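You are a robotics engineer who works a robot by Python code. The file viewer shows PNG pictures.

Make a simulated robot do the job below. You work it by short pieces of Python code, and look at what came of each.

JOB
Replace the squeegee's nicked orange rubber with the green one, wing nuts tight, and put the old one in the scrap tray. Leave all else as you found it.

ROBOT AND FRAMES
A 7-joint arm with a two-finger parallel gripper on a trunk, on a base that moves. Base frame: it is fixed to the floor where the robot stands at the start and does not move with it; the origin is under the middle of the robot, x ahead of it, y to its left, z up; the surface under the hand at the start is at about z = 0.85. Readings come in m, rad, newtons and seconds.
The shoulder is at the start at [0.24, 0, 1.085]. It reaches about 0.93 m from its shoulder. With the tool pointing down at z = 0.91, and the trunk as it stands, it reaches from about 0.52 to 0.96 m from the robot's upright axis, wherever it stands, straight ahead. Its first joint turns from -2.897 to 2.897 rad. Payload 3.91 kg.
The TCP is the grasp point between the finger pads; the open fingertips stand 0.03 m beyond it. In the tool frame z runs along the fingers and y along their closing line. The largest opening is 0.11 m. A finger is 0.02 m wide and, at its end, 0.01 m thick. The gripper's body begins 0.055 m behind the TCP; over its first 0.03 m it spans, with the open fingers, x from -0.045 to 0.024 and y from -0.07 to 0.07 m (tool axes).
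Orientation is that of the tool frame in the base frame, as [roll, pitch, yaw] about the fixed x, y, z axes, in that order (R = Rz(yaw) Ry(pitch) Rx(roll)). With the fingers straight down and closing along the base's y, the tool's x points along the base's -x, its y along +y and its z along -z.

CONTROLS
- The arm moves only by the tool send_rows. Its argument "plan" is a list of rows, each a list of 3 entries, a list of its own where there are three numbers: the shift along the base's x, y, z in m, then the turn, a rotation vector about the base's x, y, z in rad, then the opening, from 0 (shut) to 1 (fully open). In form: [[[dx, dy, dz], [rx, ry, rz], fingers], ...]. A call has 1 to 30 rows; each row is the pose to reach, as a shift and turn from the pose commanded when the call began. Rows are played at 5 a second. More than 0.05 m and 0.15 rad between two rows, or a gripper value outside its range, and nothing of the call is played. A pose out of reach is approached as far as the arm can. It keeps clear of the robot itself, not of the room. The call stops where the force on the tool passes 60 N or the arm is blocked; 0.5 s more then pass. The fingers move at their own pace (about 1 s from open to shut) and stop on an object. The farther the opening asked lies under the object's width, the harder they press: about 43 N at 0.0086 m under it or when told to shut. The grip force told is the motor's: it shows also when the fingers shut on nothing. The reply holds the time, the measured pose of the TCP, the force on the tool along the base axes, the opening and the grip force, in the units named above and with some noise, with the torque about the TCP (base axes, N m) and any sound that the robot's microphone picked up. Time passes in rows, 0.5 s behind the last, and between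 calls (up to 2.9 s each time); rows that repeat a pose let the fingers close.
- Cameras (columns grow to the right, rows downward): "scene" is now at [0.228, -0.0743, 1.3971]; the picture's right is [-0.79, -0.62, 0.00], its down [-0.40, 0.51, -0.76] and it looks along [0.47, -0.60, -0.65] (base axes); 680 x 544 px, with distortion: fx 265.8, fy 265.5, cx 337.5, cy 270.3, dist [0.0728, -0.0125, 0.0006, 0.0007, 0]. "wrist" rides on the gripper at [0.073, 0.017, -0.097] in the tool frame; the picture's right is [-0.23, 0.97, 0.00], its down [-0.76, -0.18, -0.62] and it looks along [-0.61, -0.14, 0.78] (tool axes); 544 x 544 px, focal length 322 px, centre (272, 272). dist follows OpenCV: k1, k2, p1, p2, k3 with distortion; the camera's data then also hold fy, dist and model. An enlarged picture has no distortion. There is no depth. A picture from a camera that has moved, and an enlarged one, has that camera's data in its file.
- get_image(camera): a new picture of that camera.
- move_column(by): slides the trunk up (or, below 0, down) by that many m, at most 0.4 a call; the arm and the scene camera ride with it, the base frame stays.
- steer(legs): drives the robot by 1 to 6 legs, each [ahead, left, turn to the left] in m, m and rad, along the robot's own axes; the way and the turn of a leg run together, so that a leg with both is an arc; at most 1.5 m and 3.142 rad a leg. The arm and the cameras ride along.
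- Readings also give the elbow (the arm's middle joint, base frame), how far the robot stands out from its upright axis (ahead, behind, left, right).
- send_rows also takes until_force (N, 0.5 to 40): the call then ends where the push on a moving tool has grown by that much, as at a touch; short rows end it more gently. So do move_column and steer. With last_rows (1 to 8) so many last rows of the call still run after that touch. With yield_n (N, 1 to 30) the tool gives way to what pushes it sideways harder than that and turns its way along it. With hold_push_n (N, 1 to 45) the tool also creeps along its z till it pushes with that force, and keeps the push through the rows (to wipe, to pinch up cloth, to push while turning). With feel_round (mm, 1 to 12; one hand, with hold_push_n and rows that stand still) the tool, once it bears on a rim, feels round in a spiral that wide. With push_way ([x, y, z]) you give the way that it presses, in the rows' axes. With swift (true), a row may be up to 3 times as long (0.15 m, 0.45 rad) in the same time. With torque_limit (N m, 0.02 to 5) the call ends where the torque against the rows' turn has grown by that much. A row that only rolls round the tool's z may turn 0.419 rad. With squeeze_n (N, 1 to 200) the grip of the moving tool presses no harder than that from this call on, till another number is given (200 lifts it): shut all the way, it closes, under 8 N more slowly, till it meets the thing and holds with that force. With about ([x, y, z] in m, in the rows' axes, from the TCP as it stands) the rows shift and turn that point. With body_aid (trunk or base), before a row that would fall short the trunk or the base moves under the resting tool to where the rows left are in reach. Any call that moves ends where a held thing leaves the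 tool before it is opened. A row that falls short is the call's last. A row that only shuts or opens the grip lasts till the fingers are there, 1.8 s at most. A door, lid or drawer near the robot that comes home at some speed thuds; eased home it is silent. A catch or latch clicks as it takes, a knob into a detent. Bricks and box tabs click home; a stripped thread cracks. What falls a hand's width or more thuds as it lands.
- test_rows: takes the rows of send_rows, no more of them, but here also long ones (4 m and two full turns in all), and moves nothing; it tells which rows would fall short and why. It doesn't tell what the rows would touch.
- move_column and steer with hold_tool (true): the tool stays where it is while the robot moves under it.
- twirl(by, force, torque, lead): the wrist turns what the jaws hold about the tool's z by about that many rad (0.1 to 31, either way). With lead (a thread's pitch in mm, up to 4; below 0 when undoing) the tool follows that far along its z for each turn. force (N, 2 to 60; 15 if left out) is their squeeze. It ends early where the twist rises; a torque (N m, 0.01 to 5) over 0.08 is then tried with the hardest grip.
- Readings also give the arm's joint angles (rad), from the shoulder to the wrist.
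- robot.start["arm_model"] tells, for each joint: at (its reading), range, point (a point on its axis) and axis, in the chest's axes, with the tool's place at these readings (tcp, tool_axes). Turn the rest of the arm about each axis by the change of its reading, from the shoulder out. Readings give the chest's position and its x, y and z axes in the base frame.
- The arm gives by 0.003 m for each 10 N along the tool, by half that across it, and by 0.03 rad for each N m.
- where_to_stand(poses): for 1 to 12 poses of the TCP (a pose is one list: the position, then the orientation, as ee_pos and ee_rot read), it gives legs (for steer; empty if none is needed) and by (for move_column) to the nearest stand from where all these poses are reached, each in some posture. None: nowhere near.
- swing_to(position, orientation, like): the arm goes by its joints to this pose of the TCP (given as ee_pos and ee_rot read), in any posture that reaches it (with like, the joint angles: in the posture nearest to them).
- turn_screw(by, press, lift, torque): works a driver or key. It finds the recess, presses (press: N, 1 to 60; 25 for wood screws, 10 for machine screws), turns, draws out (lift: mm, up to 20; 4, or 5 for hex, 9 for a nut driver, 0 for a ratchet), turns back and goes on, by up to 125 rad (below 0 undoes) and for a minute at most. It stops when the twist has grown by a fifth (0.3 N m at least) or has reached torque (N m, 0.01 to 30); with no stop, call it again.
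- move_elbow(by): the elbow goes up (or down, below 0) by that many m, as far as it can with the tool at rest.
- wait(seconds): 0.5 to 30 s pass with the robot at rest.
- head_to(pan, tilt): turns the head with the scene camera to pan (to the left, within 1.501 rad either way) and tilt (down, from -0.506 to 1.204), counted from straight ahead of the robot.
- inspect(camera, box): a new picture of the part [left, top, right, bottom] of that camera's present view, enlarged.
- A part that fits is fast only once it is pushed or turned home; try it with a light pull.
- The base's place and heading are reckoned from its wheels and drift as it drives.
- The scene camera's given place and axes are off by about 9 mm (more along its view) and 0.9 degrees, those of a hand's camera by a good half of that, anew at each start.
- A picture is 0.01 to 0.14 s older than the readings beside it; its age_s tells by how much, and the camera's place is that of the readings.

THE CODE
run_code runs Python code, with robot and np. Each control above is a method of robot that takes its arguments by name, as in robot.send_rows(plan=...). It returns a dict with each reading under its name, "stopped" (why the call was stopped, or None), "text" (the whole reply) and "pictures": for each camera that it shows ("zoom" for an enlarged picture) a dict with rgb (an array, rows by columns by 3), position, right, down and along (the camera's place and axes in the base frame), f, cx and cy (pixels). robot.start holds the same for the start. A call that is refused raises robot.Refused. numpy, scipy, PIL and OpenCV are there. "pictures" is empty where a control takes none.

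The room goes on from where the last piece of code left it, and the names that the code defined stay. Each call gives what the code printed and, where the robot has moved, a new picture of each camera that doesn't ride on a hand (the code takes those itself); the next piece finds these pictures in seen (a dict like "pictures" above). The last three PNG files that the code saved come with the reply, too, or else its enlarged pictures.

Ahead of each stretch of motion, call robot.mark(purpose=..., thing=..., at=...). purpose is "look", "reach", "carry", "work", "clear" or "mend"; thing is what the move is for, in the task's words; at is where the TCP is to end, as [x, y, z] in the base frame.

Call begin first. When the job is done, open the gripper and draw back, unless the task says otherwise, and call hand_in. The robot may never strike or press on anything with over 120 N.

Request:
begin()

```text
The code runs in /workdir/runs/start0.
t: 0.0
ee_pos: [0.5319, -0.1555, 1.0508]
ee_rot: [-3.141, 0.001, -3.141]
contact_force: [0.4, 0.0, -0.6]
ft_torque: [0.01, 0.02, 0.01]
width: 0.11
finger_force: 0.0
joint angles: [-0.658, 1.714, 1.11, 2.253, 1.159, 1.824, 1.461]
elbow: [0.5397, 0.1909, 1.1561]
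trunk travel left (down, up): [-0.6, 0.082]
robot x, y, heading: [-0.0015, -0.0008, -0.005]
stands out: [0.617, 0.34, 0.34, 0.34]
chest position: [0.1408, 0.0003, 1.0835]
chest axes: [[1.0, 0.0, 0.0], [0.0, 1.0, 0.0], [0.0, 0.0, 1.0]]
head pan, tilt: [-0.908, 0.709]
at 0 s; pictures: scene
```

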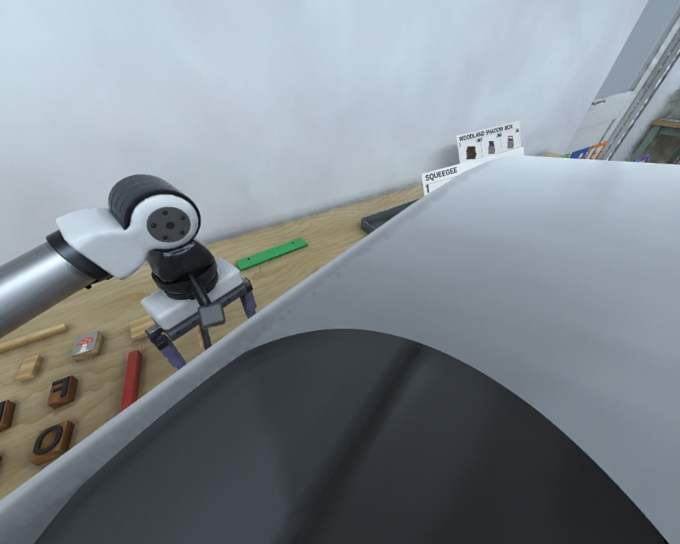

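```python
from PIL import Image
import json
print(robot.start.keys())
print({k:v for k,v in robot.start.items() if k not in ('pictures',)})
w=robot.get_image(camera='wrist')
print(w['text'])
p=w['pictures']['wrist']
print({k:v for k,v in p.items() if k!='rgb'})
Image.fromarray(p['rgb']).resize((1088,1088),Image.LANCZOS).save('w0.png')
```

```text
dict_keys(['stopped', 'text', 't', 'ee_pos', 'ee_rot', 'contact_force', 'ft_torque', 'width', 'finger_force', 'joint angles', 'elbow', 'trunk travel left (down, up)', 'robot x, y, heading', 'stands out', 'chest position', 'chest axes', 'head pan, tilt', 'pictures', 'arm_model'])
{'stopped': None, 'text': 't: 0.0\nee_pos: [0.5319, -0.1555, 1.0508]\nee_rot: [-3.141, 0.001, -3.141]\ncontact_force: [0.4, 0.0, -0.6]\nft_torque: [0.01, 0.02, 0.01]\nwidth: 0.11\nfinger_force: 0.0\njoint angles: [-0.658, 1.714, 1.11, 2.253, 1.159, 1.824, 1.461]\nelbow: [0.5397, 0.1909, 1.1561]\ntrunk travel left (down, up): [-0.6, 0.082]\nrobot x, y, heading: [-0.0015, -0.0008, -0.005]\nstands out: [0.617, 0.34, 0.34, 0.34]\nchest position: [0.1408, 0.0003, 1.0835]\nchest axes: [[1.0, 0.0, 0.0], [0.0, 1.0, 0.0], [0.0, 0.0, 1.0]]\nhead pan, tilt: [-0.908, 0.709]', 't': 0.0, 'ee_pos': [0.5319, -0.1555, 1.0508], 'ee_rot': [-3.141, 0.001, -3.141], 'contact_force': [0.4, 0.0, -0.6], 'ft_torque': [0.01, 0.02, 0.01], 'width': 0.11, 'finger_force': 0.0, 'joint angles': [-0.658, 1.714, 1.11, 2.253, 1.159, 1.824, 1.461], 'elbow': [0.5397, 0.1909, 1.1561], 'trunk travel left (down, up)': [-0.6, 0.082], 'robot x, y, heading': [-0.0015, -0.0008, -0.005], 'stands out': [0.617, 0.34, 0.34, 0.34], 'chest position': [0.1408, 0.0003, 1.0835], 'chest axes': [[1.0, 0.0, 0.0], [0.0, 1.0, 0.0], [0.0, 0.0, 1.0]], 'head pan, tilt': [-0.908, 0.709], 'arm_model': {'at': [-0.65869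, 1.71391, 1.1102, 2.25322, 1.1582, 1.82457, 1.46032], 'range': [[-2.86234, 2.86234], [-1.15192, 2.16421], [-2.56563, 2.56563], [0.03491, 2.56563], [-2.86234, 2.86234], [-2.00713, 2.00713], [-3.00197, 3.00197]], 'point': [[0.1, 0.0, 0.1], [0.1, 0.0, 0.0], [0.1845, 0.0654, 0.0154], [0.3994, 0.1917, 0.0669], [0.4195, 0.0809, 0.1096], [0.3933, -0.1546, 0.1711], [0.3933, -0.1547, 0.1011]], 'axis': [[0.0, 0.0, -1.0], [0.612, -0.7908, 0.0], [0.7828, 0.6057, 0.1427], [0.3731, -0.2733, -0.8866], [-0.1071, -0.9619, 0.2514], [0.9939, -0.1106, 0.0002], [0.0001, -0.0005, -1.0]], 'slides': [False, False, False, False, False, False, False], 'tcp': [0.3934, -0.1547, -0.0339], 'tool_axes': [[-1.0, 0.0004, -0.0001], [0.0004, 1.0, -0.0005], [0.0001, -0.0005, -1.0]]}}
taken
{'position': array([ 0.4603, -0.1377,  1.1491]), 'right': array([2.281e-01, 9.737e-01, 6.000e-04]), 'down': array([ 0.7613, -0.1788,  0.6233]), 'along': array([ 0.6069, -0.1417, -0.782 ]), 'f': 322.4, 'cx': 272.0, 'cy': 272.0, 'age_s': 0.051}
at 0 s; pictures: w0.png
```

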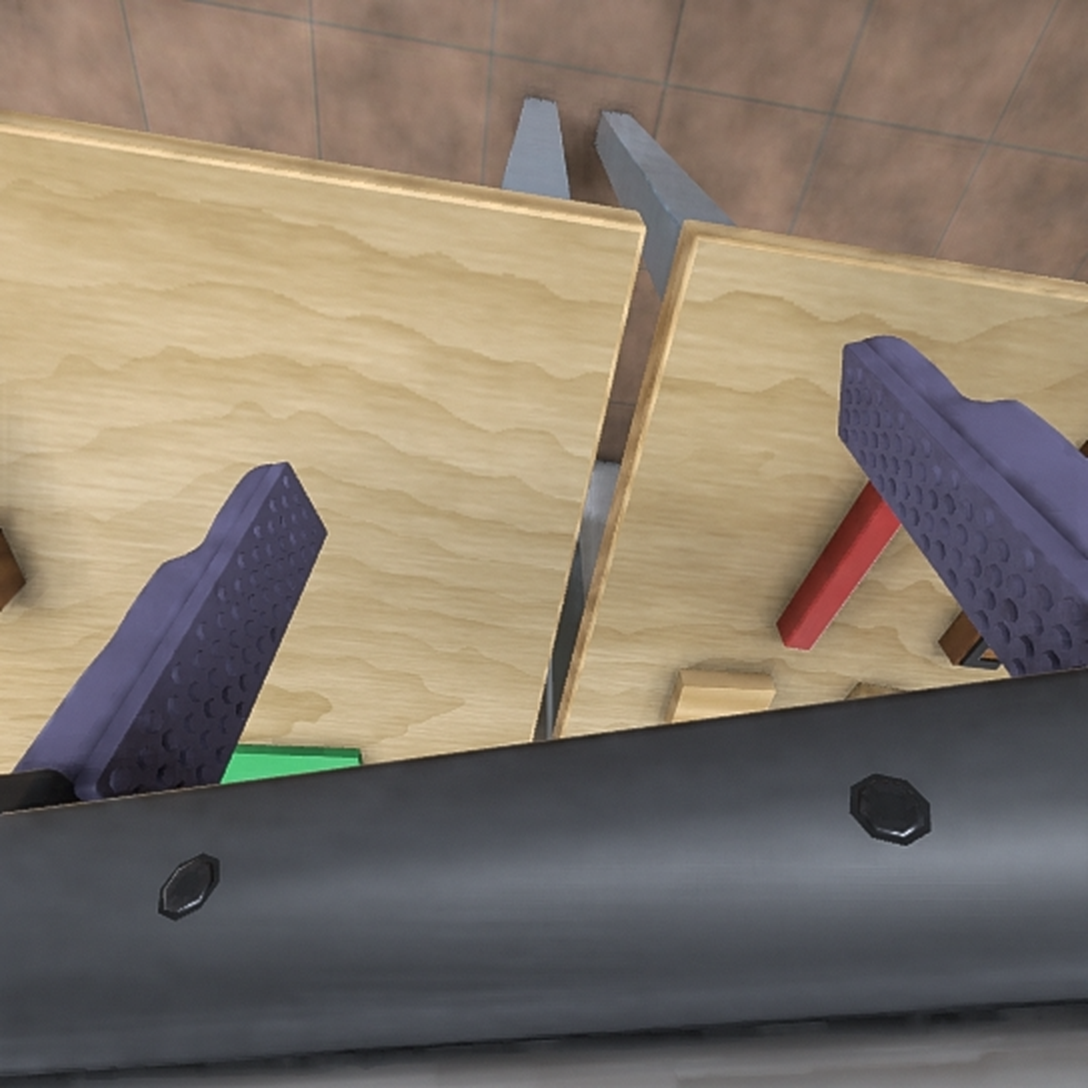

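```python
s=robot.get_image(camera='scene')['pictures']['scene']
print({k:v for k,v in s.items() if k!='rgb'})
z=robot.inspect(camera='scene',box=[340,100,560,280])
Image.fromarray(z['pictures']['zoom']['rgb']).save('z1.png')
print(z['text'], z['pictures']['zoom']['rgb'].shape)
z=robot.inspect(camera='scene',box=[200,180,400,340])
Image.fromarray(z['pictures']['zoom']['rgb']).save('z2.png')
```

```text
{'position': array([ 0.228 , -0.0743,  1.3971]), 'right': array([-0.7884, -0.6152,  0.    ]), 'down': array([-0.4005,  0.5131, -0.7592]), 'along': array([ 0.467 , -0.5985, -0.6509]), 'f': 265.8, 'cx': 337.5, 'cy': 270.3, 'fy': 265.5, 'dist': array([ 0.0728, -0.0125,  0.0006,  0.0007,  0.    ]), 'model': 'radial', 'age_s': 0.039}
3.10 times; it has an f, cx and cy of its own (545, 680, 3)
at 0 s; pictures: z1.png, z2.png
```

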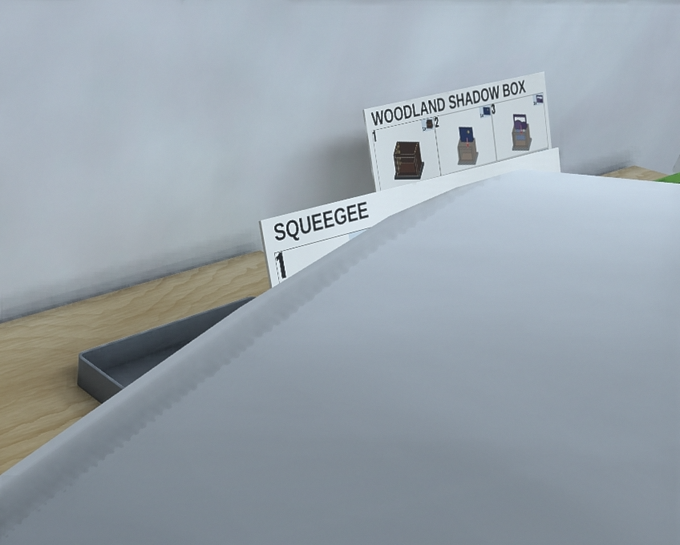

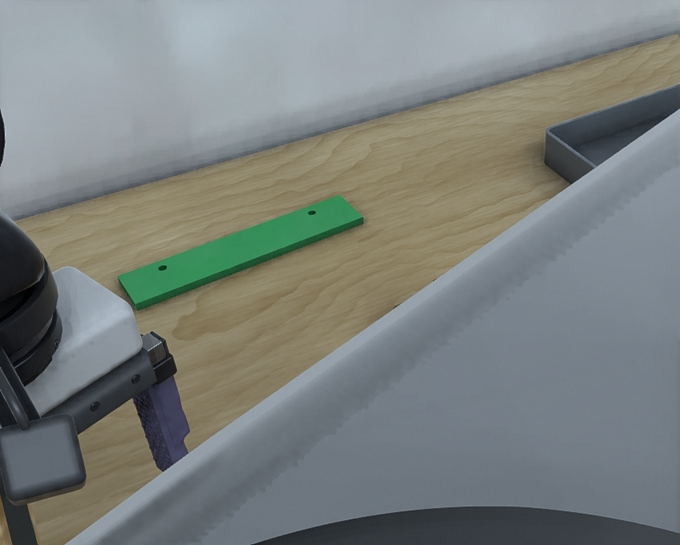

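```python
import cv2
from scipy.spatial.transform import Rotation as Rot
np.set_printoptions(precision=4,suppress=True)
def ray(p,u,v):
    if 'dist' in p and p['dist'] is not None:
        K=np.array([[p['f'],0,p['cx']],[0,p.get('fy',p['f']),p['cy']],[0,0,1]])
        x,y=cv2.undistortPoints(np.array([[[u,v]]],float),K,np.array(p['dist'],float))[0,0]
    else:
        x=(u-p['cx'])/p['f']; y=(v-p['cy'])/p.get('fy',p['f'])
    d=np.array(p['along'])+x*np.array(p['right'])+y*np.array(p['down'])
    return np.array(p['position']),d/np.linalg.norm(d)
def hit(p,u,v,z=0.85):
    o,d=ray(p,u,v); return o+d*(z-o[2])/d[2]
def proj(p,P):
    d=np.array(P,float)-np.array(p['position'])
    c=np.array([d@p['right'],d@p['down'],d@p['along']])
    if 'dist' in p and p['dist'] is not None:
        K=np.array([[p['f'],0,p['cx']],[0,p.get('fy',p['f']),p['cy']],[0,0,1]])
        return cv2.projectPoints(c.reshape(1,3),np.zeros(3),np.zeros(3),K,np.array(p['dist'],float))[0][0,0]
    return np.array([p['cx']+p['f']*c[0]/c[2],p['cy']+p.get('fy',p['f'])*c[1]/c[2]])
for n,(u,v) in dict(g1=(238,266),g2=(305,243),tray=(363,226),card=(424,195),wall=(300,218),wall2=(210,243),red=(134,352)).items():
    print(n,hit(s,u,v))
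for n,(u,v) in dict(e1=(0,60),e2=(320,110),e3=(540,145),gap=(272,370),green=(180,378),red=(398,322)).items():
    print(n,hit(p,u,v))
```

```text
g1 [ 0.8842 -0.3986  0.85  ]
g2 [ 0.8051 -0.6244  0.85  ]
tray [ 0.706 -0.849  0.85 ]
card [ 0.635  -1.2475  0.85  ]
wall [ 0.9436 -0.7422  0.85  ]
wall2 [ 1.067  -0.4173  0.85  ]
red [ 0.8089 -0.0704  0.85  ]
e1 [ 0.4387 -0.3498  0.85  ]
e2 [ 0.5309 -0.1123  0.85  ]
e3 [0.6049 0.0773 0.85  ]
gap [ 0.8835 -0.2367  0.85  ]
green [ 0.8707 -0.3856  0.85  ]
red [ 0.8157 -0.0455  0.85  ]
at 0 s; pictures: none, as the robot has not moved
```

```python
robot.mark(purpose='look',thing='squeegee',at=[0.5319,-0.1555,1.0508])
r=robot.head_to(pan=-0.1,tilt=0.95)
print(r['text'])
```

```text
t: 1.5
ee_pos: [0.5318, -0.1555, 1.0508]
ee_rot: [-3.141, 0.001, -3.141]
contact_force: [-0.2, -0.7, 0.0]
ft_torque: [0.02, -0.01, 0.03]
width: 0.11
finger_force: 0.0
joint angles: [-0.658, 1.714, 1.11, 2.253, 1.159, 1.824, 1.461]
elbow: [0.5397, 0.1909, 1.1561]
trunk travel left (down, up): [-0.6, 0.082]
robot x, y, heading: [-0.0015, -0.0008, -0.005]
stands out: [0.617, 0.34, 0.34, 0.34]
chest position: [0.1408, 0.0003, 1.0835]
chest axes: [[1.0, 0.0, 0.0], [0.0, 1.0, 0.0], [0.0, 0.0, 1.0]]
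head pan, tilt: [-0.101, 0.949]
at 2 s; pictures: scene
```

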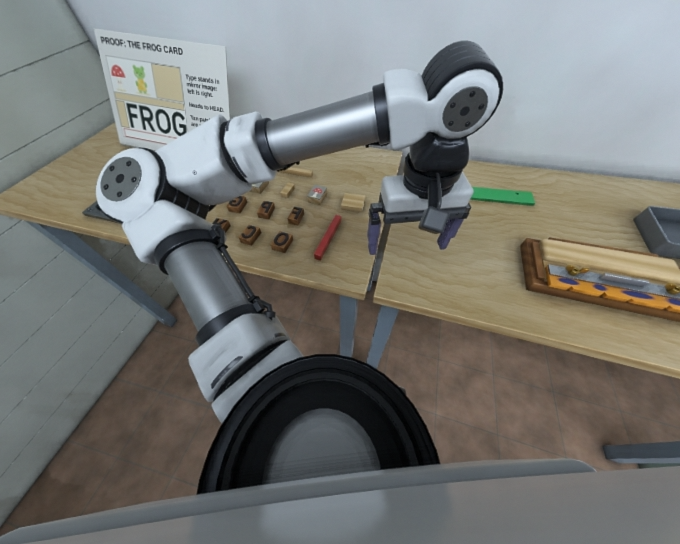

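```python
s=seen['scene']
print({k:v for k,v in s.items() if k!='rgb'})
z=robot.inspect(camera='scene',box=[500,190,680,334])
Image.fromarray(z['pictures']['zoom']['rgb']).resize((1360,1088),Image.LANCZOS).save('z1.png')
z=robot.inspect(camera='scene',box=[500,380,680,524])
Image.fromarray(z['pictures']['zoom']['rgb']).save('z2.png')
for n,(u,v) in dict(e1=(380,299),e2=(676,371),nut1=(573,270),nut2=(675,289),c1=(523,240),c2=(526,287),g=(533,198),tray=(636,222),tray2=(655,255)).items():
    print(n,hit(s,u,v))
print(hit(s,606,452,0.0),hit(s,606,452,0.4),hit(s,606,452,0.05))
```

```text
{'position': array([ 0.2497, -0.0081,  1.3759]), 'right': array([-0.1007, -0.9949,  0.    ]), 'down': array([-0.8092,  0.0819, -0.5817]), 'along': array([ 0.5788, -0.0586, -0.8134]), 'f': 265.8, 'cx': 337.5, 'cy': 270.3, 'fy': 265.5, 'dist': array([ 0.0728, -0.0125,  0.0006,  0.0007,  0.    ]), 'model': 'radial', 'age_s': 0.039}
e1 [ 0.5352 -0.1332  0.85  ]
e2 [ 0.3417 -0.6282  0.85  ]
nut1 [ 0.57   -0.5908  0.85  ]
nut2 [ 0.5019 -0.7643  0.85  ]
c1 [ 0.6713 -0.5278  0.85  ]
c2 [ 0.5351 -0.4645  0.85  ]
g [ 0.8229 -0.6327  0.85  ]
tray [ 0.7    -0.8319  0.85  ]
tray2 [ 0.5933 -0.7953  0.85  ]
[ 0.2145 -1.1018  0.    ] [ 0.2247 -0.7838  0.4   ] [ 0.2157 -1.062   0.05  ]
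at 2 s; pictures: z1.png, z2.png
```

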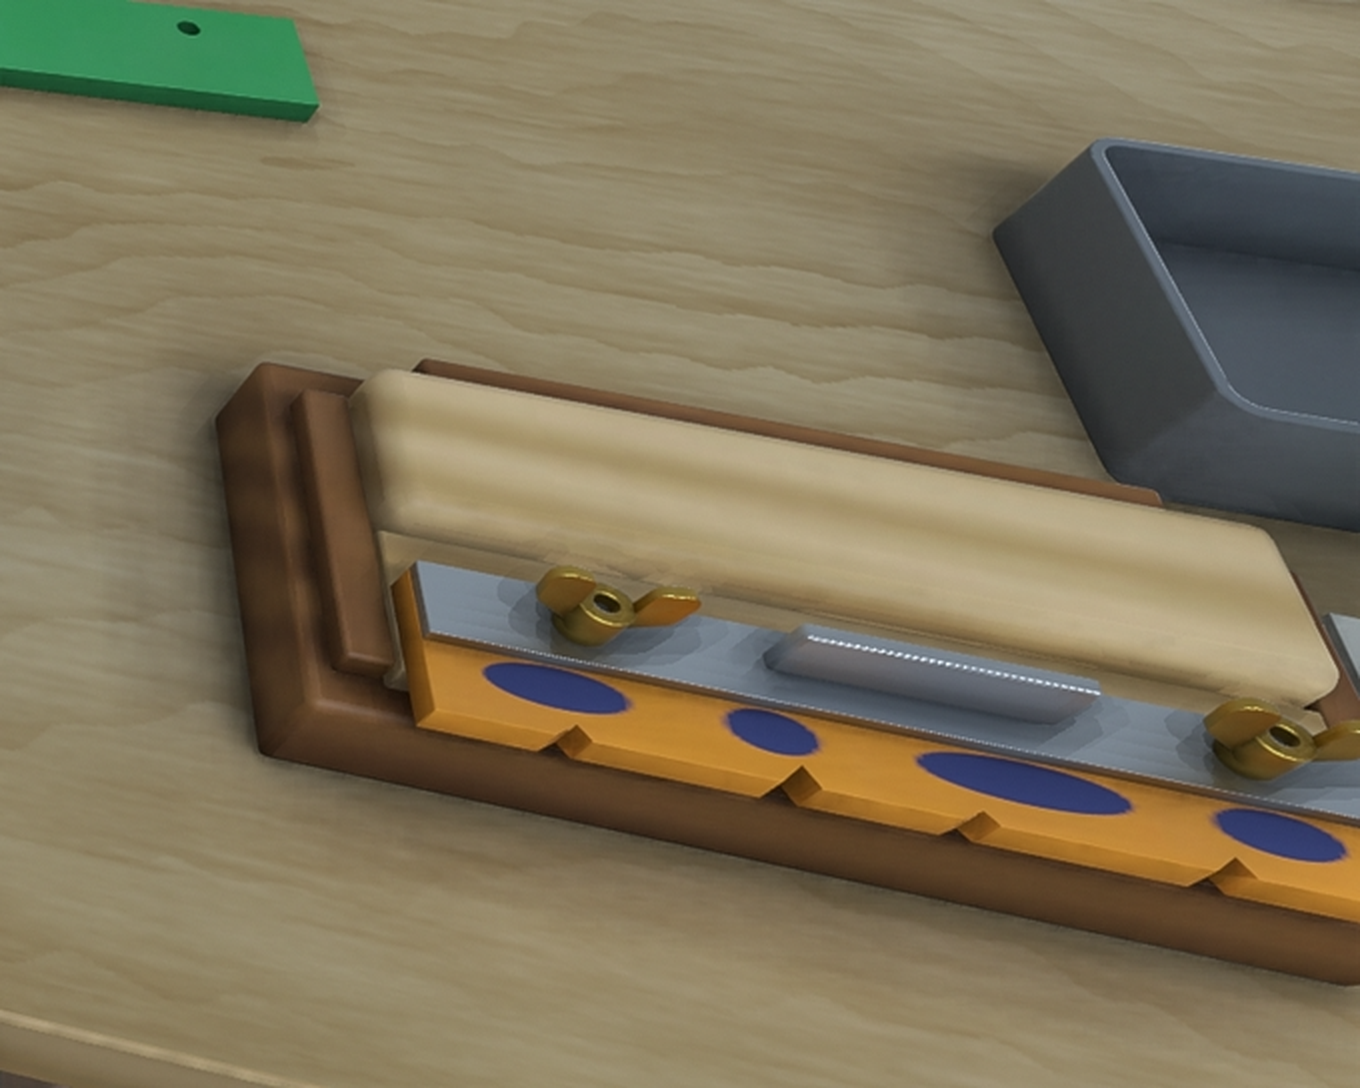

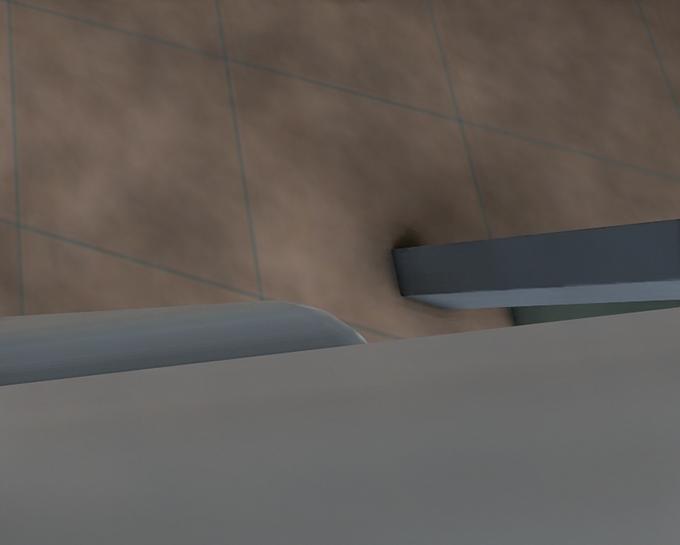

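```python
robot.mark(purpose='reach',thing='squeegee',at=[0.397,-0.719,1.051])
r=robot.steer(legs=[[0.032,-0.383,-0.367]])
print(r['text'])
```

```text
t: 4.9
ee_pos: [0.4042, -0.7198, 1.0507]
ee_rot: [3.14, 0.001, 2.774]
contact_force: [-0.1, 0.0, 0.9]
ft_torque: [0.03, -0.01, -0.01]
width: 0.11
finger_force: 0.0
joint angles: [-0.658, 1.714, 1.11, 2.253, 1.159, 1.826, 1.461]
elbow: [0.5358, -0.3962, 1.1548]
trunk travel left (down, up): [-0.6, 0.082]
robot x, y, heading: [-0.0352, -0.3812, -0.368]
stands out: [0.616, 0.34, 0.34, 0.34]
chest position: [0.0927, -0.4341, 1.0854]
chest axes: [[0.9329, -0.3602, 0.0002], [0.3602, 0.9329, 0.0009], [-0.0006, -0.0008, 1.0]]
head pan, tilt: [-0.101, 0.949]
at 5 s; pictures: scene
```

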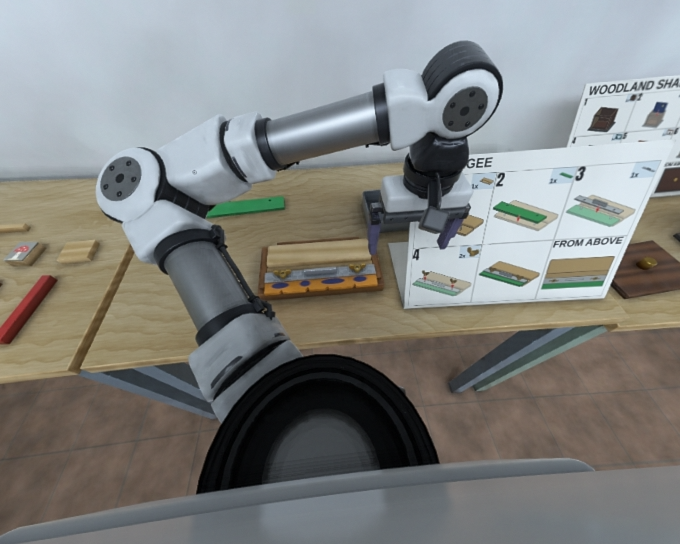

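```python
s=seen['scene']
print({k:v for k,v in s.items() if k!='rgb'})
def zoom(cam,box,name,scale=2):
    z=robot.inspect(camera=cam,box=box)['pictures']['zoom']
    im=Image.fromarray(z['rgb']); im.resize((im.width*scale,im.height*scale),Image.LANCZOS).save(name)
    return z
zc=zoom('scene',[395,135,675,315],'z1.png')
zs=zoom('scene',[250,215,395,325],'z2.png')
w=robot.get_image(camera='wrist')['pictures']['wrist']
Image.fromarray(w['rgb']).resize((1088,1088),Image.LANCZOS).save('w0.png')
```

```text
{'position': array([ 0.1925, -0.481 ,  1.376 ]), 'right': array([-0.4522, -0.8919, -0.001 ]), 'down': array([-0.7252,  0.3683, -0.5818]), 'along': array([ 0.5193, -0.2624, -0.8133]), 'f': 265.8, 'cx': 337.5, 'cy': 270.3, 'fy': 265.5, 'dist': array([ 0.0728, -0.0125,  0.0006,  0.0007,  0.    ]), 'model': 'radial', 'age_s': 0.026}
at 5 s; pictures: z1.png, z2.png, w0.png
```

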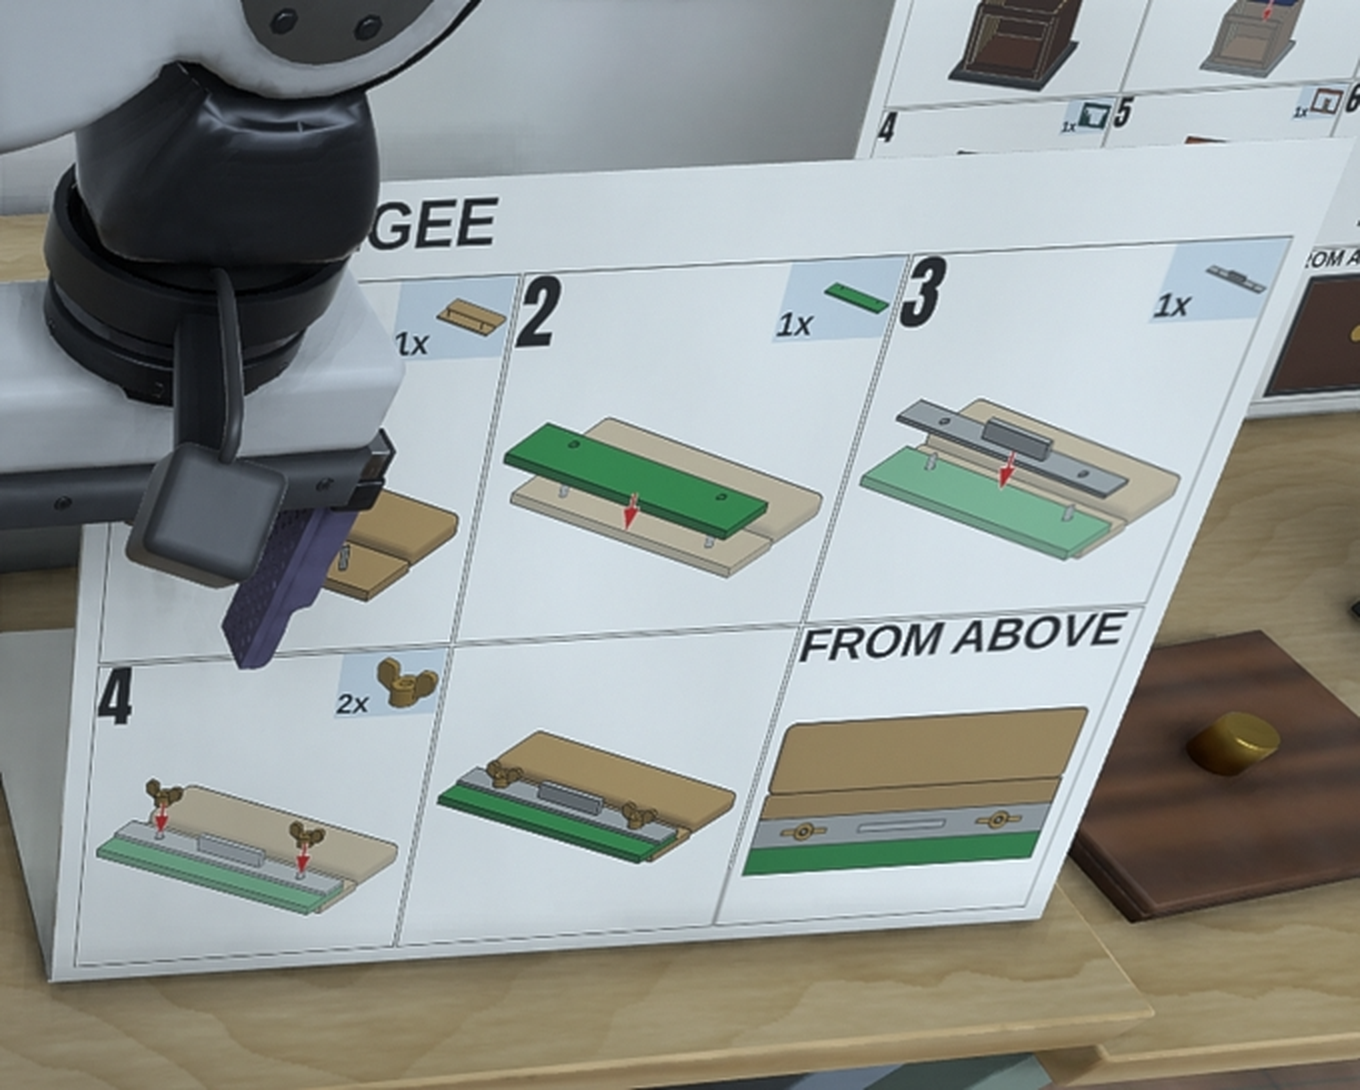

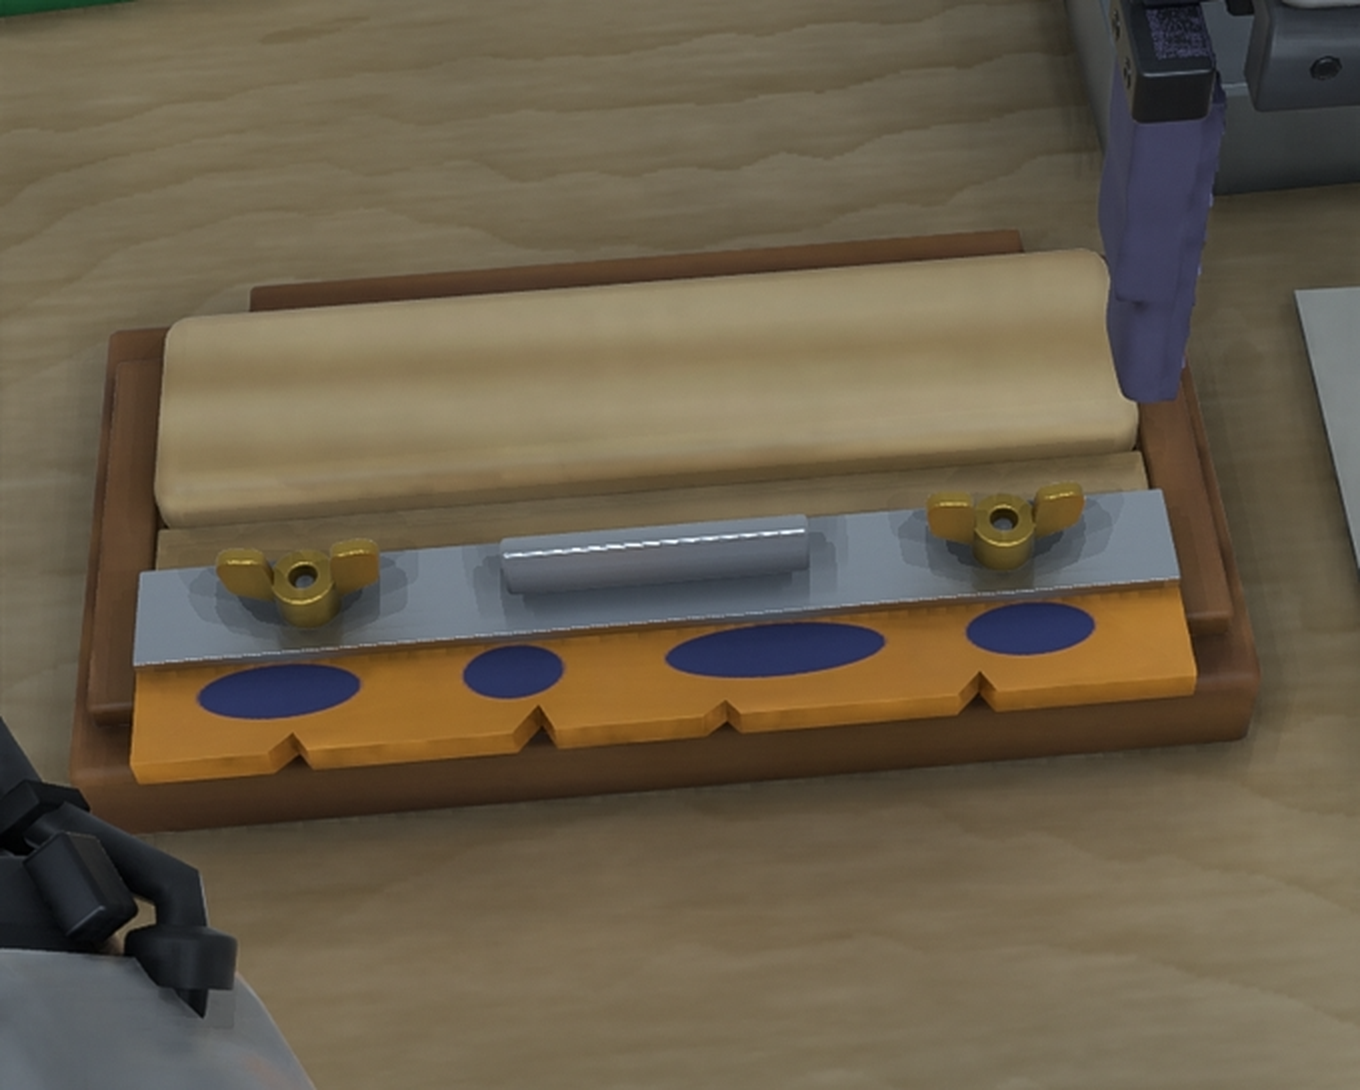

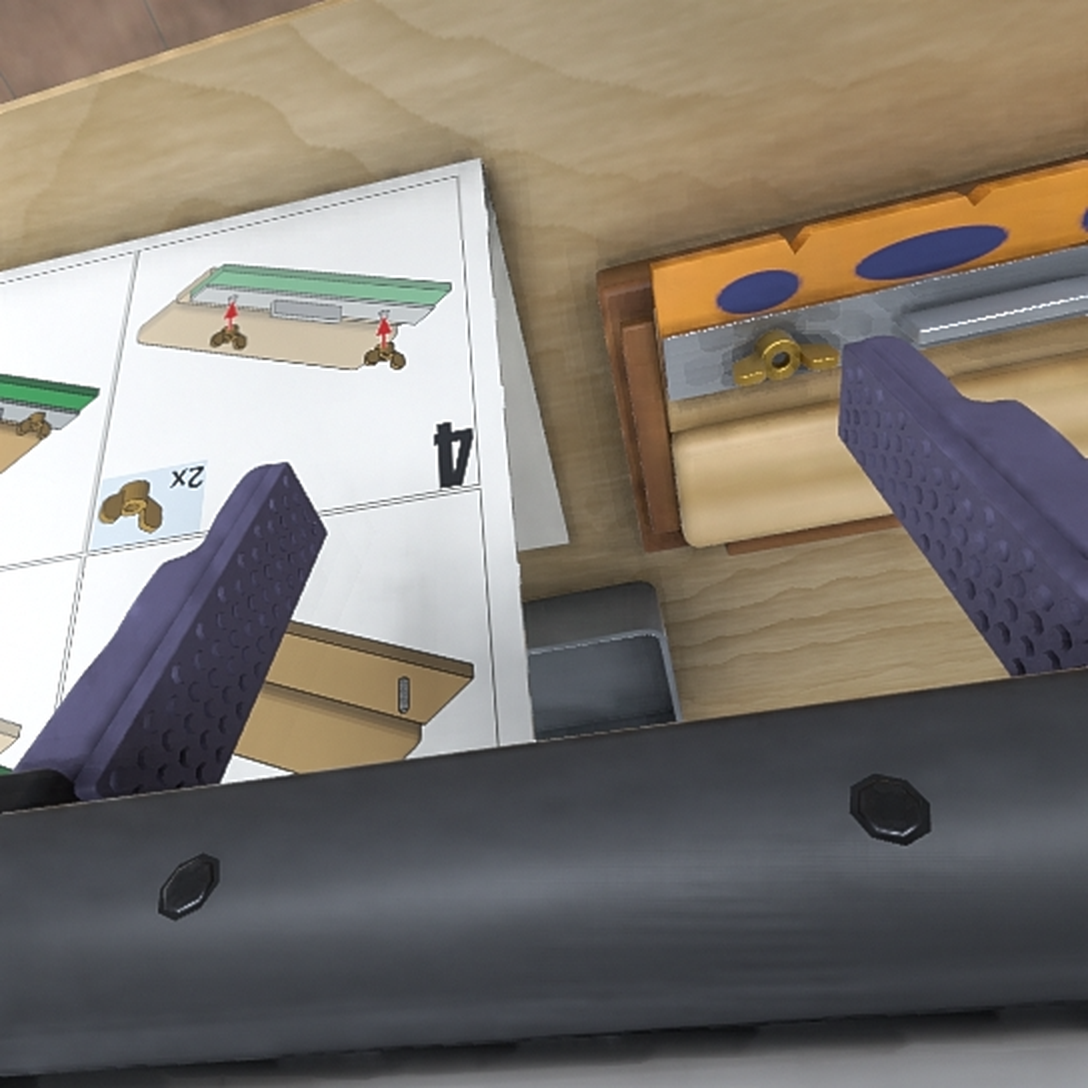

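```python
import pickle
def pose(r):
    return np.array(r['ee_pos']),Rot.from_euler('xyz',r['ee_rot']).as_matrix()
cur=r
zw1=zoom('wrist',[280,90,470,280],'z1.png')
zs2=zoom('scene',[180,170,420,320],'z2.png')
def tri(obs):
    A=np.zeros((3,3));b=np.zeros(3);rs=[]
    for p_,u,v in obs:
        o,d=ray(p_,u,v);M=np.eye(3)-np.outer(d,d);A+=M;b+=M@o;rs.append((o,M))
    X=np.linalg.solve(A,b)
    return X,[round(float(np.linalg.norm(M@(X-o))),4) for o,M in rs]
h=-0.368
def RL(h): return np.array([[np.cos(h),-np.sin(h),0],[np.sin(h),np.cos(h),0],[0,0,1]])
L=RL(h)
def loc(P): return L.T@np.array(P)
def glob(P): return L@np.array(P)
pairs=dict(nutR=((1004,516),(781,359)),rubFR=((1196,680),(651,263)),stripBR=((1162,490),(668,401)),stripFR=((1180,579),(662,337)),
 notch=((980,674),(795,252)),foot=((1295,291),(568,543)))
for k,(a,b) in pairs.items():
    X,e=tri([(zs,a[0]/2,a[1]/2),(w,b[0]/2,b[1]/2)]);print(k,loc(X),e)
X,e=tri([(zc,50/2,982/2),(w,481/2,159/2)]);print('cardBL',loc(X),e)
X,e=tri([(zc,99/2,664/2),(w,479/2,487/2)]);print('card mid',loc(X),e)
print('cardBR',loc(hit(zc,1040/2,918/2)))
print('tcp',loc(cur['ee_pos']))
print(zw1['rgb'].shape,zs['rgb'].shape,zc['rgb'].shape)
```

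```text
nutR [ 0.6665 -0.4509  0.9414] [0.0, 0.0]
rubFR [ 0.6307 -0.488   0.9256] [0.0001, 0.0001]
stripBR [ 0.6789 -0.4887  0.9297] [0.0004, 0.0004]
stripFR [ 0.6541 -0.4881  0.9303] [0.0003, 0.0003]
notch [ 0.6376 -0.4422  0.9255] [0.0005, 0.0005]
foot [ 0.7661 -0.5436  0.8915] [0.0002, 0.0002]
cardBL [ 0.5937 -0.5395  0.8831] [0.0008, 0.0008]
card mid [ 0.6565 -0.5494  0.9991] [0.0004, 0.0004]
cardBR [ 0.5964 -0.9798  0.85  ]
tcp [ 0.6361 -0.5262  1.0507]
(544, 544, 3) (545, 680, 3) (545, 680, 3)
at 5 s; pictures: z1.png, z2.png
```

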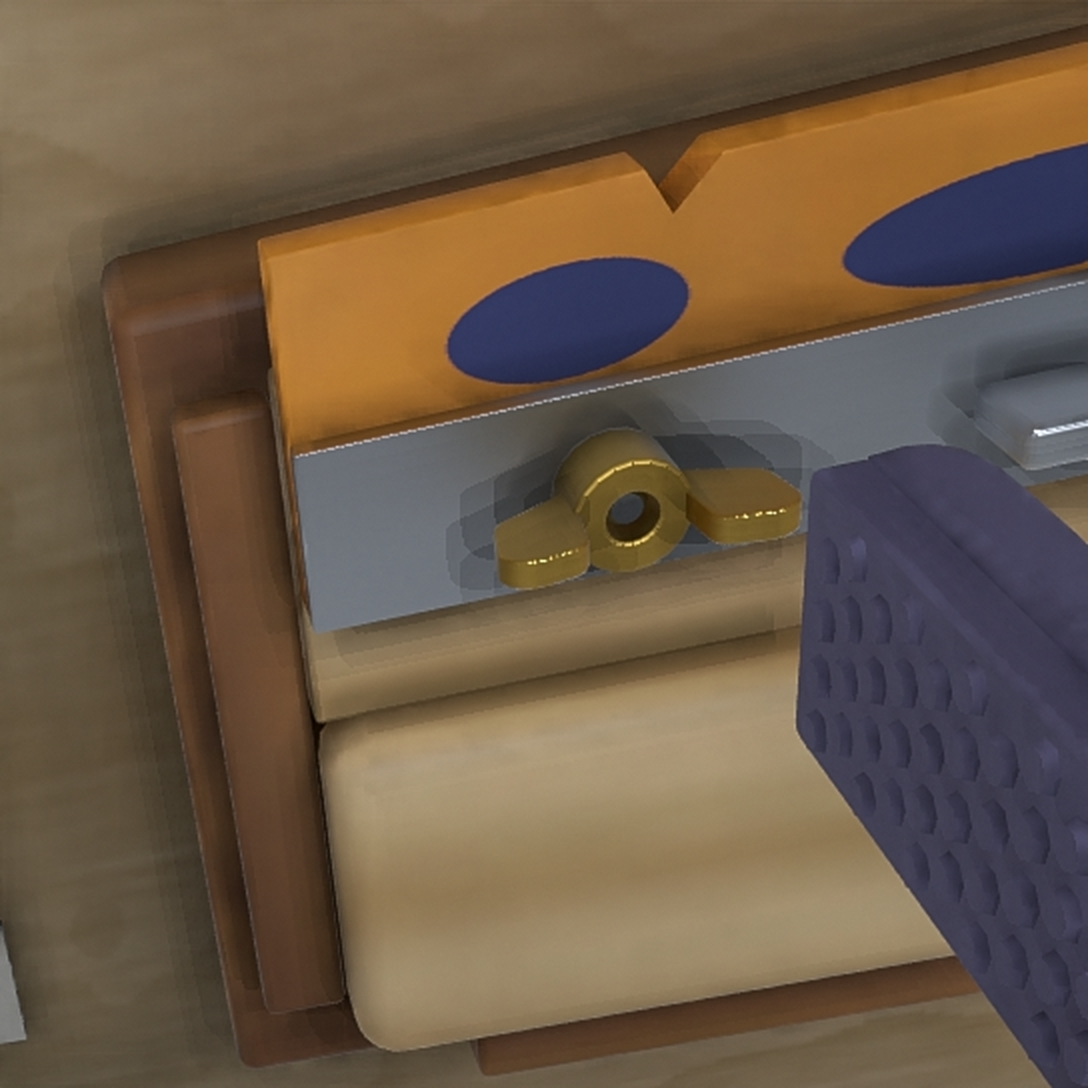

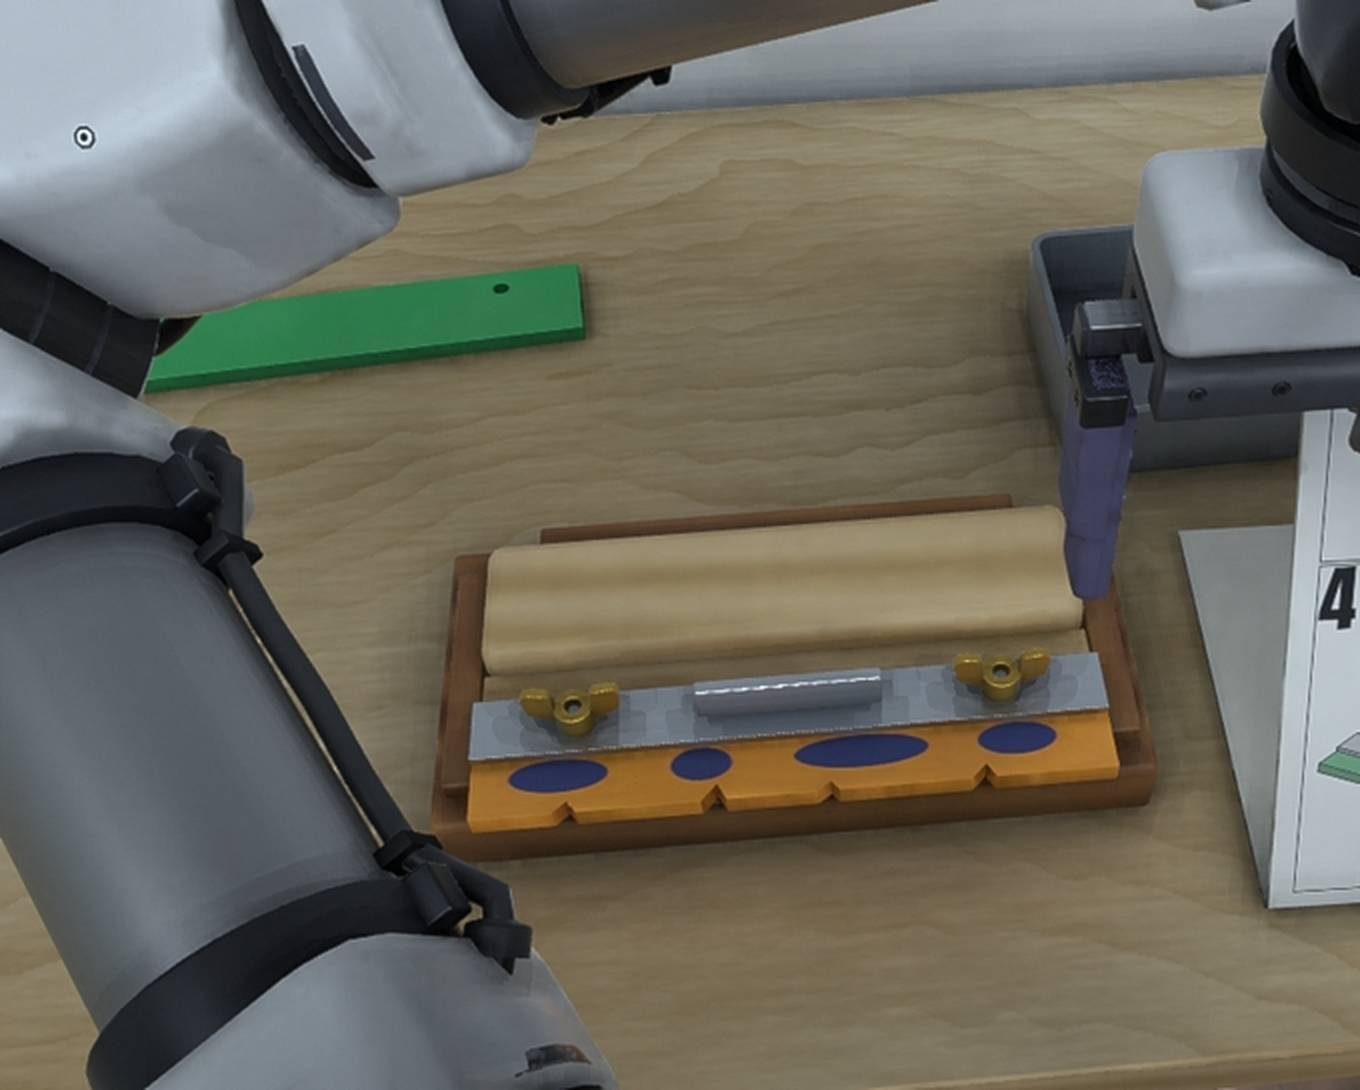

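```python
AM=robot.start['arm_model']
def fk(q,full=False):
    R=np.eye(3);t=np.zeros(3);pts=[]
    for i in range(7):
        a=np.array(AM['axis'][i]);a=a/np.linalg.norm(a);c=np.array(AM['point'][i])
        pts.append(R@c+t)
        Ri=Rot.from_rotvec(a*(q[i]-AM['at'][i])).as_matrix()
        t=R@(c-Ri@c)+t;R=R@Ri
    P=R@np.array(AM['tcp'])+t;Rt=R@np.array(AM['tool_axes']).T
    return (P,Rt,np.array(pts)) if full else (P,Rt)
def chest(r): return np.array(r['chest position']),np.array(r['chest axes']).T
c0,C=chest(cur);P,Rt=fk(cur['joint angles']);print(c0+C@P,cur['ee_pos'],c0+C.T@P)
def Raz(az):  # tool down, camera (tool +x) at local azimuth az (deg)
    a=np.radians(az)+h
    return np.array([[np.cos(a),np.sin(a),0],[np.sin(a),-np.cos(a),0],[0,0,-1]])
def azof(r):
    R=pose(r)[1];return (np.degrees(np.arctan2(R[1,0],R[0,0])-h))%360
print(azof(cur))
for z0 in (0.90,0.91,0.92,0.94):
    print(z0,'scene',loc(hit(zs,1004/2,516/2,z0)),loc(hit(zs,302/2,575/2,z0)),'wrist',loc(hit(zw1,632/2,516/2,z0)))
sOld={'position': np.array([ 0.2497, -0.0081,  1.3759]), 'right': np.array([-0.1007, -0.9949,  0.    ]), 'down': np.array([-0.8092,  0.0819, -0.5817]), 'along': np.array([ 0.5788, -0.0586, -0.8134]), 'f': 265.8, 'cx': 337.5, 'cy': 270.3, 'fy': 265.5, 'dist': np.array([ 0.0728, -0.0125,  0.0006,  0.0007,  0.    ])}
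X,e=tri([(sOld,574.5,269),(zs,302/2,575/2)]);print(loc(X),e)
X,e=tri([(sOld,526,287),(zs,75/2,832/2)]);print(loc(X),e)
# camera in tool frame
Pc,Rc=pose(cur)
camT=dict(position=Rc.T@(w['position']-Pc),right=Rc.T@w['right'],down=Rc.T@w['down'],along=Rc.T@w['along'])
print(camT)
def simcam(Pl,az):
    R=Raz(az);return dict(position=glob(Pl)+R@camT['position'],right=R@camT['right'],down=R@camT['down'],along=R@camT['along'],f=322.4,cx=272,cy=272)
for Pl,az in (((0.655,-0.375,1.04),180),((0.66,-0.375,1.03),200),((0.675,-0.295,0.99),270)):
    c=simcam(Pl,az);print([proj(c,glob(X)).round() for X in ((0.68,-0.455,0.915),(0.68,-0.295,0.915),(0.60,-0.545,0.85),(0.67,-0.55,0.98))])
```

```text
[ 0.4042 -0.7201  1.0515] [0.4042, -0.7198, 1.0507] [ 0.5155 -0.4366  1.0515]
180.02333923010465
0.9 scene [ 0.6963 -0.4577  0.9   ] [ 0.6961 -0.2934  0.9   ] wrist [ 0.6873 -0.4395  0.9   ]
0.91 scene [ 0.6891 -0.4561  0.91  ] [ 0.6889 -0.2953  0.91  ] wrist [ 0.6824 -0.4423  0.91  ]
0.92 scene [ 0.6819 -0.4544  0.92  ] [ 0.6817 -0.2971  0.92  ] wrist [ 0.6774 -0.4451  0.92  ]
0.94 scene [ 0.6675 -0.4511  0.94  ] [ 0.6672 -0.3007  0.94  ] wrist [ 0.6676 -0.4506  0.94  ]
[ 0.6849 -0.2963  0.9153] [0.0001, 0.0001]
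[ 0.6571 -0.2345  0.8603] [0.0007, 0.0007]
{'position': array([ 0.0717,  0.0175, -0.0988]), 'right': array([-0.2289,  0.9735,  0.001 ]), 'down': array([-0.7621, -0.1786, -0.6223]), 'along': array([-0.6055, -0.1432,  0.7828])}
[array([178., 209.]), array([391., 162.]), array([ 53., 108.]), array([  8., 275.])]
[array([151., 174.]), array([379., 199.]), array([29.,  5.]), array([-91., 182.])]
[array([ 114., -372.]), array([263., 185.]), array([  342., -1071.]), array([ 998., 3030.])]
at 5 s; pictures: none, as the robot has not moved
```

```python
from scipy.interpolate import PchipInterpolator
LOG=[]
def rows_for(wps,r0=None,vmax=0.04,wmax=0.14,nmin=2,ease=True,az0=None,start=None):
    # wps: (local xyz, azimuth deg (unwrapped), width m); smooth path from the present pose
    r0=r0 or cur
    P0,R0=pose(r0) if start is None else start
    a0=azof(r0) if az0 is None else az0
    a0+=360*round((wps[0][1]-a0)/360) if az0 is None else 0
    K=np.array([list(loc(P0))+[a0,GW[0]]]+[list(p_)+[a,g] for p_,a,g in wps],float)
    d=np.maximum(np.linalg.norm(np.diff(K[:,:3],axis=0),axis=1)/vmax,np.abs(np.radians(np.diff(K[:,3])))/wmax)
    d=np.maximum(d,0.3);u=np.r_[0,np.cumsum(d)]
    f=PchipInterpolator(u,K) if len(K)>2 else (lambda x:K[0]+np.outer(x/u[-1],K[1]-K[0]))
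    n=max(nmin,int(np.ceil(u[-1])))
    Rres=Rot.from_matrix(R0@Raz(a0).T).as_rotvec()
    while True:
        x=np.arange(1,n+1)/n
        if ease: x=0.55*x+0.45*(3*x**2-2*x**3)
        Q=f(x*u[-1]);rows=[]
        for xi,q in zip(x,Q):
            Rq=Rot.from_rotvec(Rres*(1-xi)).as_matrix()@Raz(q[3])
            rows.append([list(glob(q[:3])-P0),list(Rot.from_matrix(Rq@R0.T).as_rotvec()),float(np.clip(q[4]/0.11,0,1))])
        QQ=np.vstack([K[0],Q])
        if np.linalg.norm(np.diff(QQ[:,:3],axis=0),axis=1).max()<=min(0.049,vmax*1.22) and np.abs(np.radians(np.diff(QQ[:,3]))).max()<=wmax*1.05: break
        n+=1
    return [[[float(v) for v in a],[float(v) for v in b],c] for a,b,c in rows]
GW=[0.11]
def show(r):
    R=pose(r)[1]
    print('t',r['t'],'loc',loc(r['ee_pos']),'az %.1f'%azof(r),'tiltz',loc(R[:,2])[:2].round(3),'F',loc(r['contact_force']).round(1),'T',loc(r['ft_torque']).round(2),'w',r['width'],'ff',r['finger_force'],'stop',r['stopped'])
    print('   q',r['joint angles'],'elbow',loc(r['elbow']).round(3),'trunk',r['trunk travel left (down, up)'],{k:v for k,v in r.items() if k not in KEYS})
KEYS=set(robot.start.keys())
def send(rows,**kw):
    global cur
    cur=robot.send_rows(plan=rows,**kw);GW[0]=rows[-1][2]*0.11;LOG.append(cur);show(cur);return cur
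def go(wps,kw={},**k):
    rows=rows_for(wps,**k);assert len(rows)<=30,len(rows)
    return send(rows,**kw)
def mark(p_,t_,Pl): robot.mark(purpose=p_,thing=t_,at=[float(v) for v in glob(Pl)])
PIC={}
def wpic(name,scale=2):
    rr=robot.get_image(camera='wrist');p_=rr['pictures']['wrist'];p_['pose']=pose(cur);PIC[name]=p_
    Image.fromarray(p_['rgb']).resize((544*scale,544*scale),Image.LANCZOS).save(name+'.png');return p_
def wzoom(name,box,cam='wrist'):
    p_=zoom(cam,[int(b) for b in box],name+'.png');p_['pose']=pose(cur);p_['cam']=cam;PIC[name]=p_;return p_
w['pose']=pose(cur);zw1['pose']=pose(cur);PIC['A']=w;PIC['Az']=zw1
mark('reach','left wing nut',(0.682,-0.297,0.95))
go([((0.645,-0.45,1.048),182,0.10),((0.683,-0.375,1.03),196,0.09)])
wpic('B')
c=PIC['B']
for nm,X in (('BR',(0.682,-0.455,0.915)),('BL',(0.682,-0.297,0.915))):
    u,v=proj(c,glob(X));wzoom(nm,[u-85,v-85,u+85,v+85])
```

```text
t 7.5 loc [ 0.6835 -0.3745  1.0311] az 196.0 tiltz [-0.001 -0.004] F [-0.5 -0.7  0. ] T [ 0.01 -0.01  0.02] w 0.0896 ff 0.1 stop None
   q [-1.162, 1.775, 1.203, 2.257, 1.175, 1.714, 1.7] elbow [ 0.514 -0.063  1.17 ] trunk [-0.6, 0.082] {"joints allow a turn about the tool's z of": [1.396, -1.571]}
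at 7 s; pictures: scene, B.png, BR.png, BL.png
```

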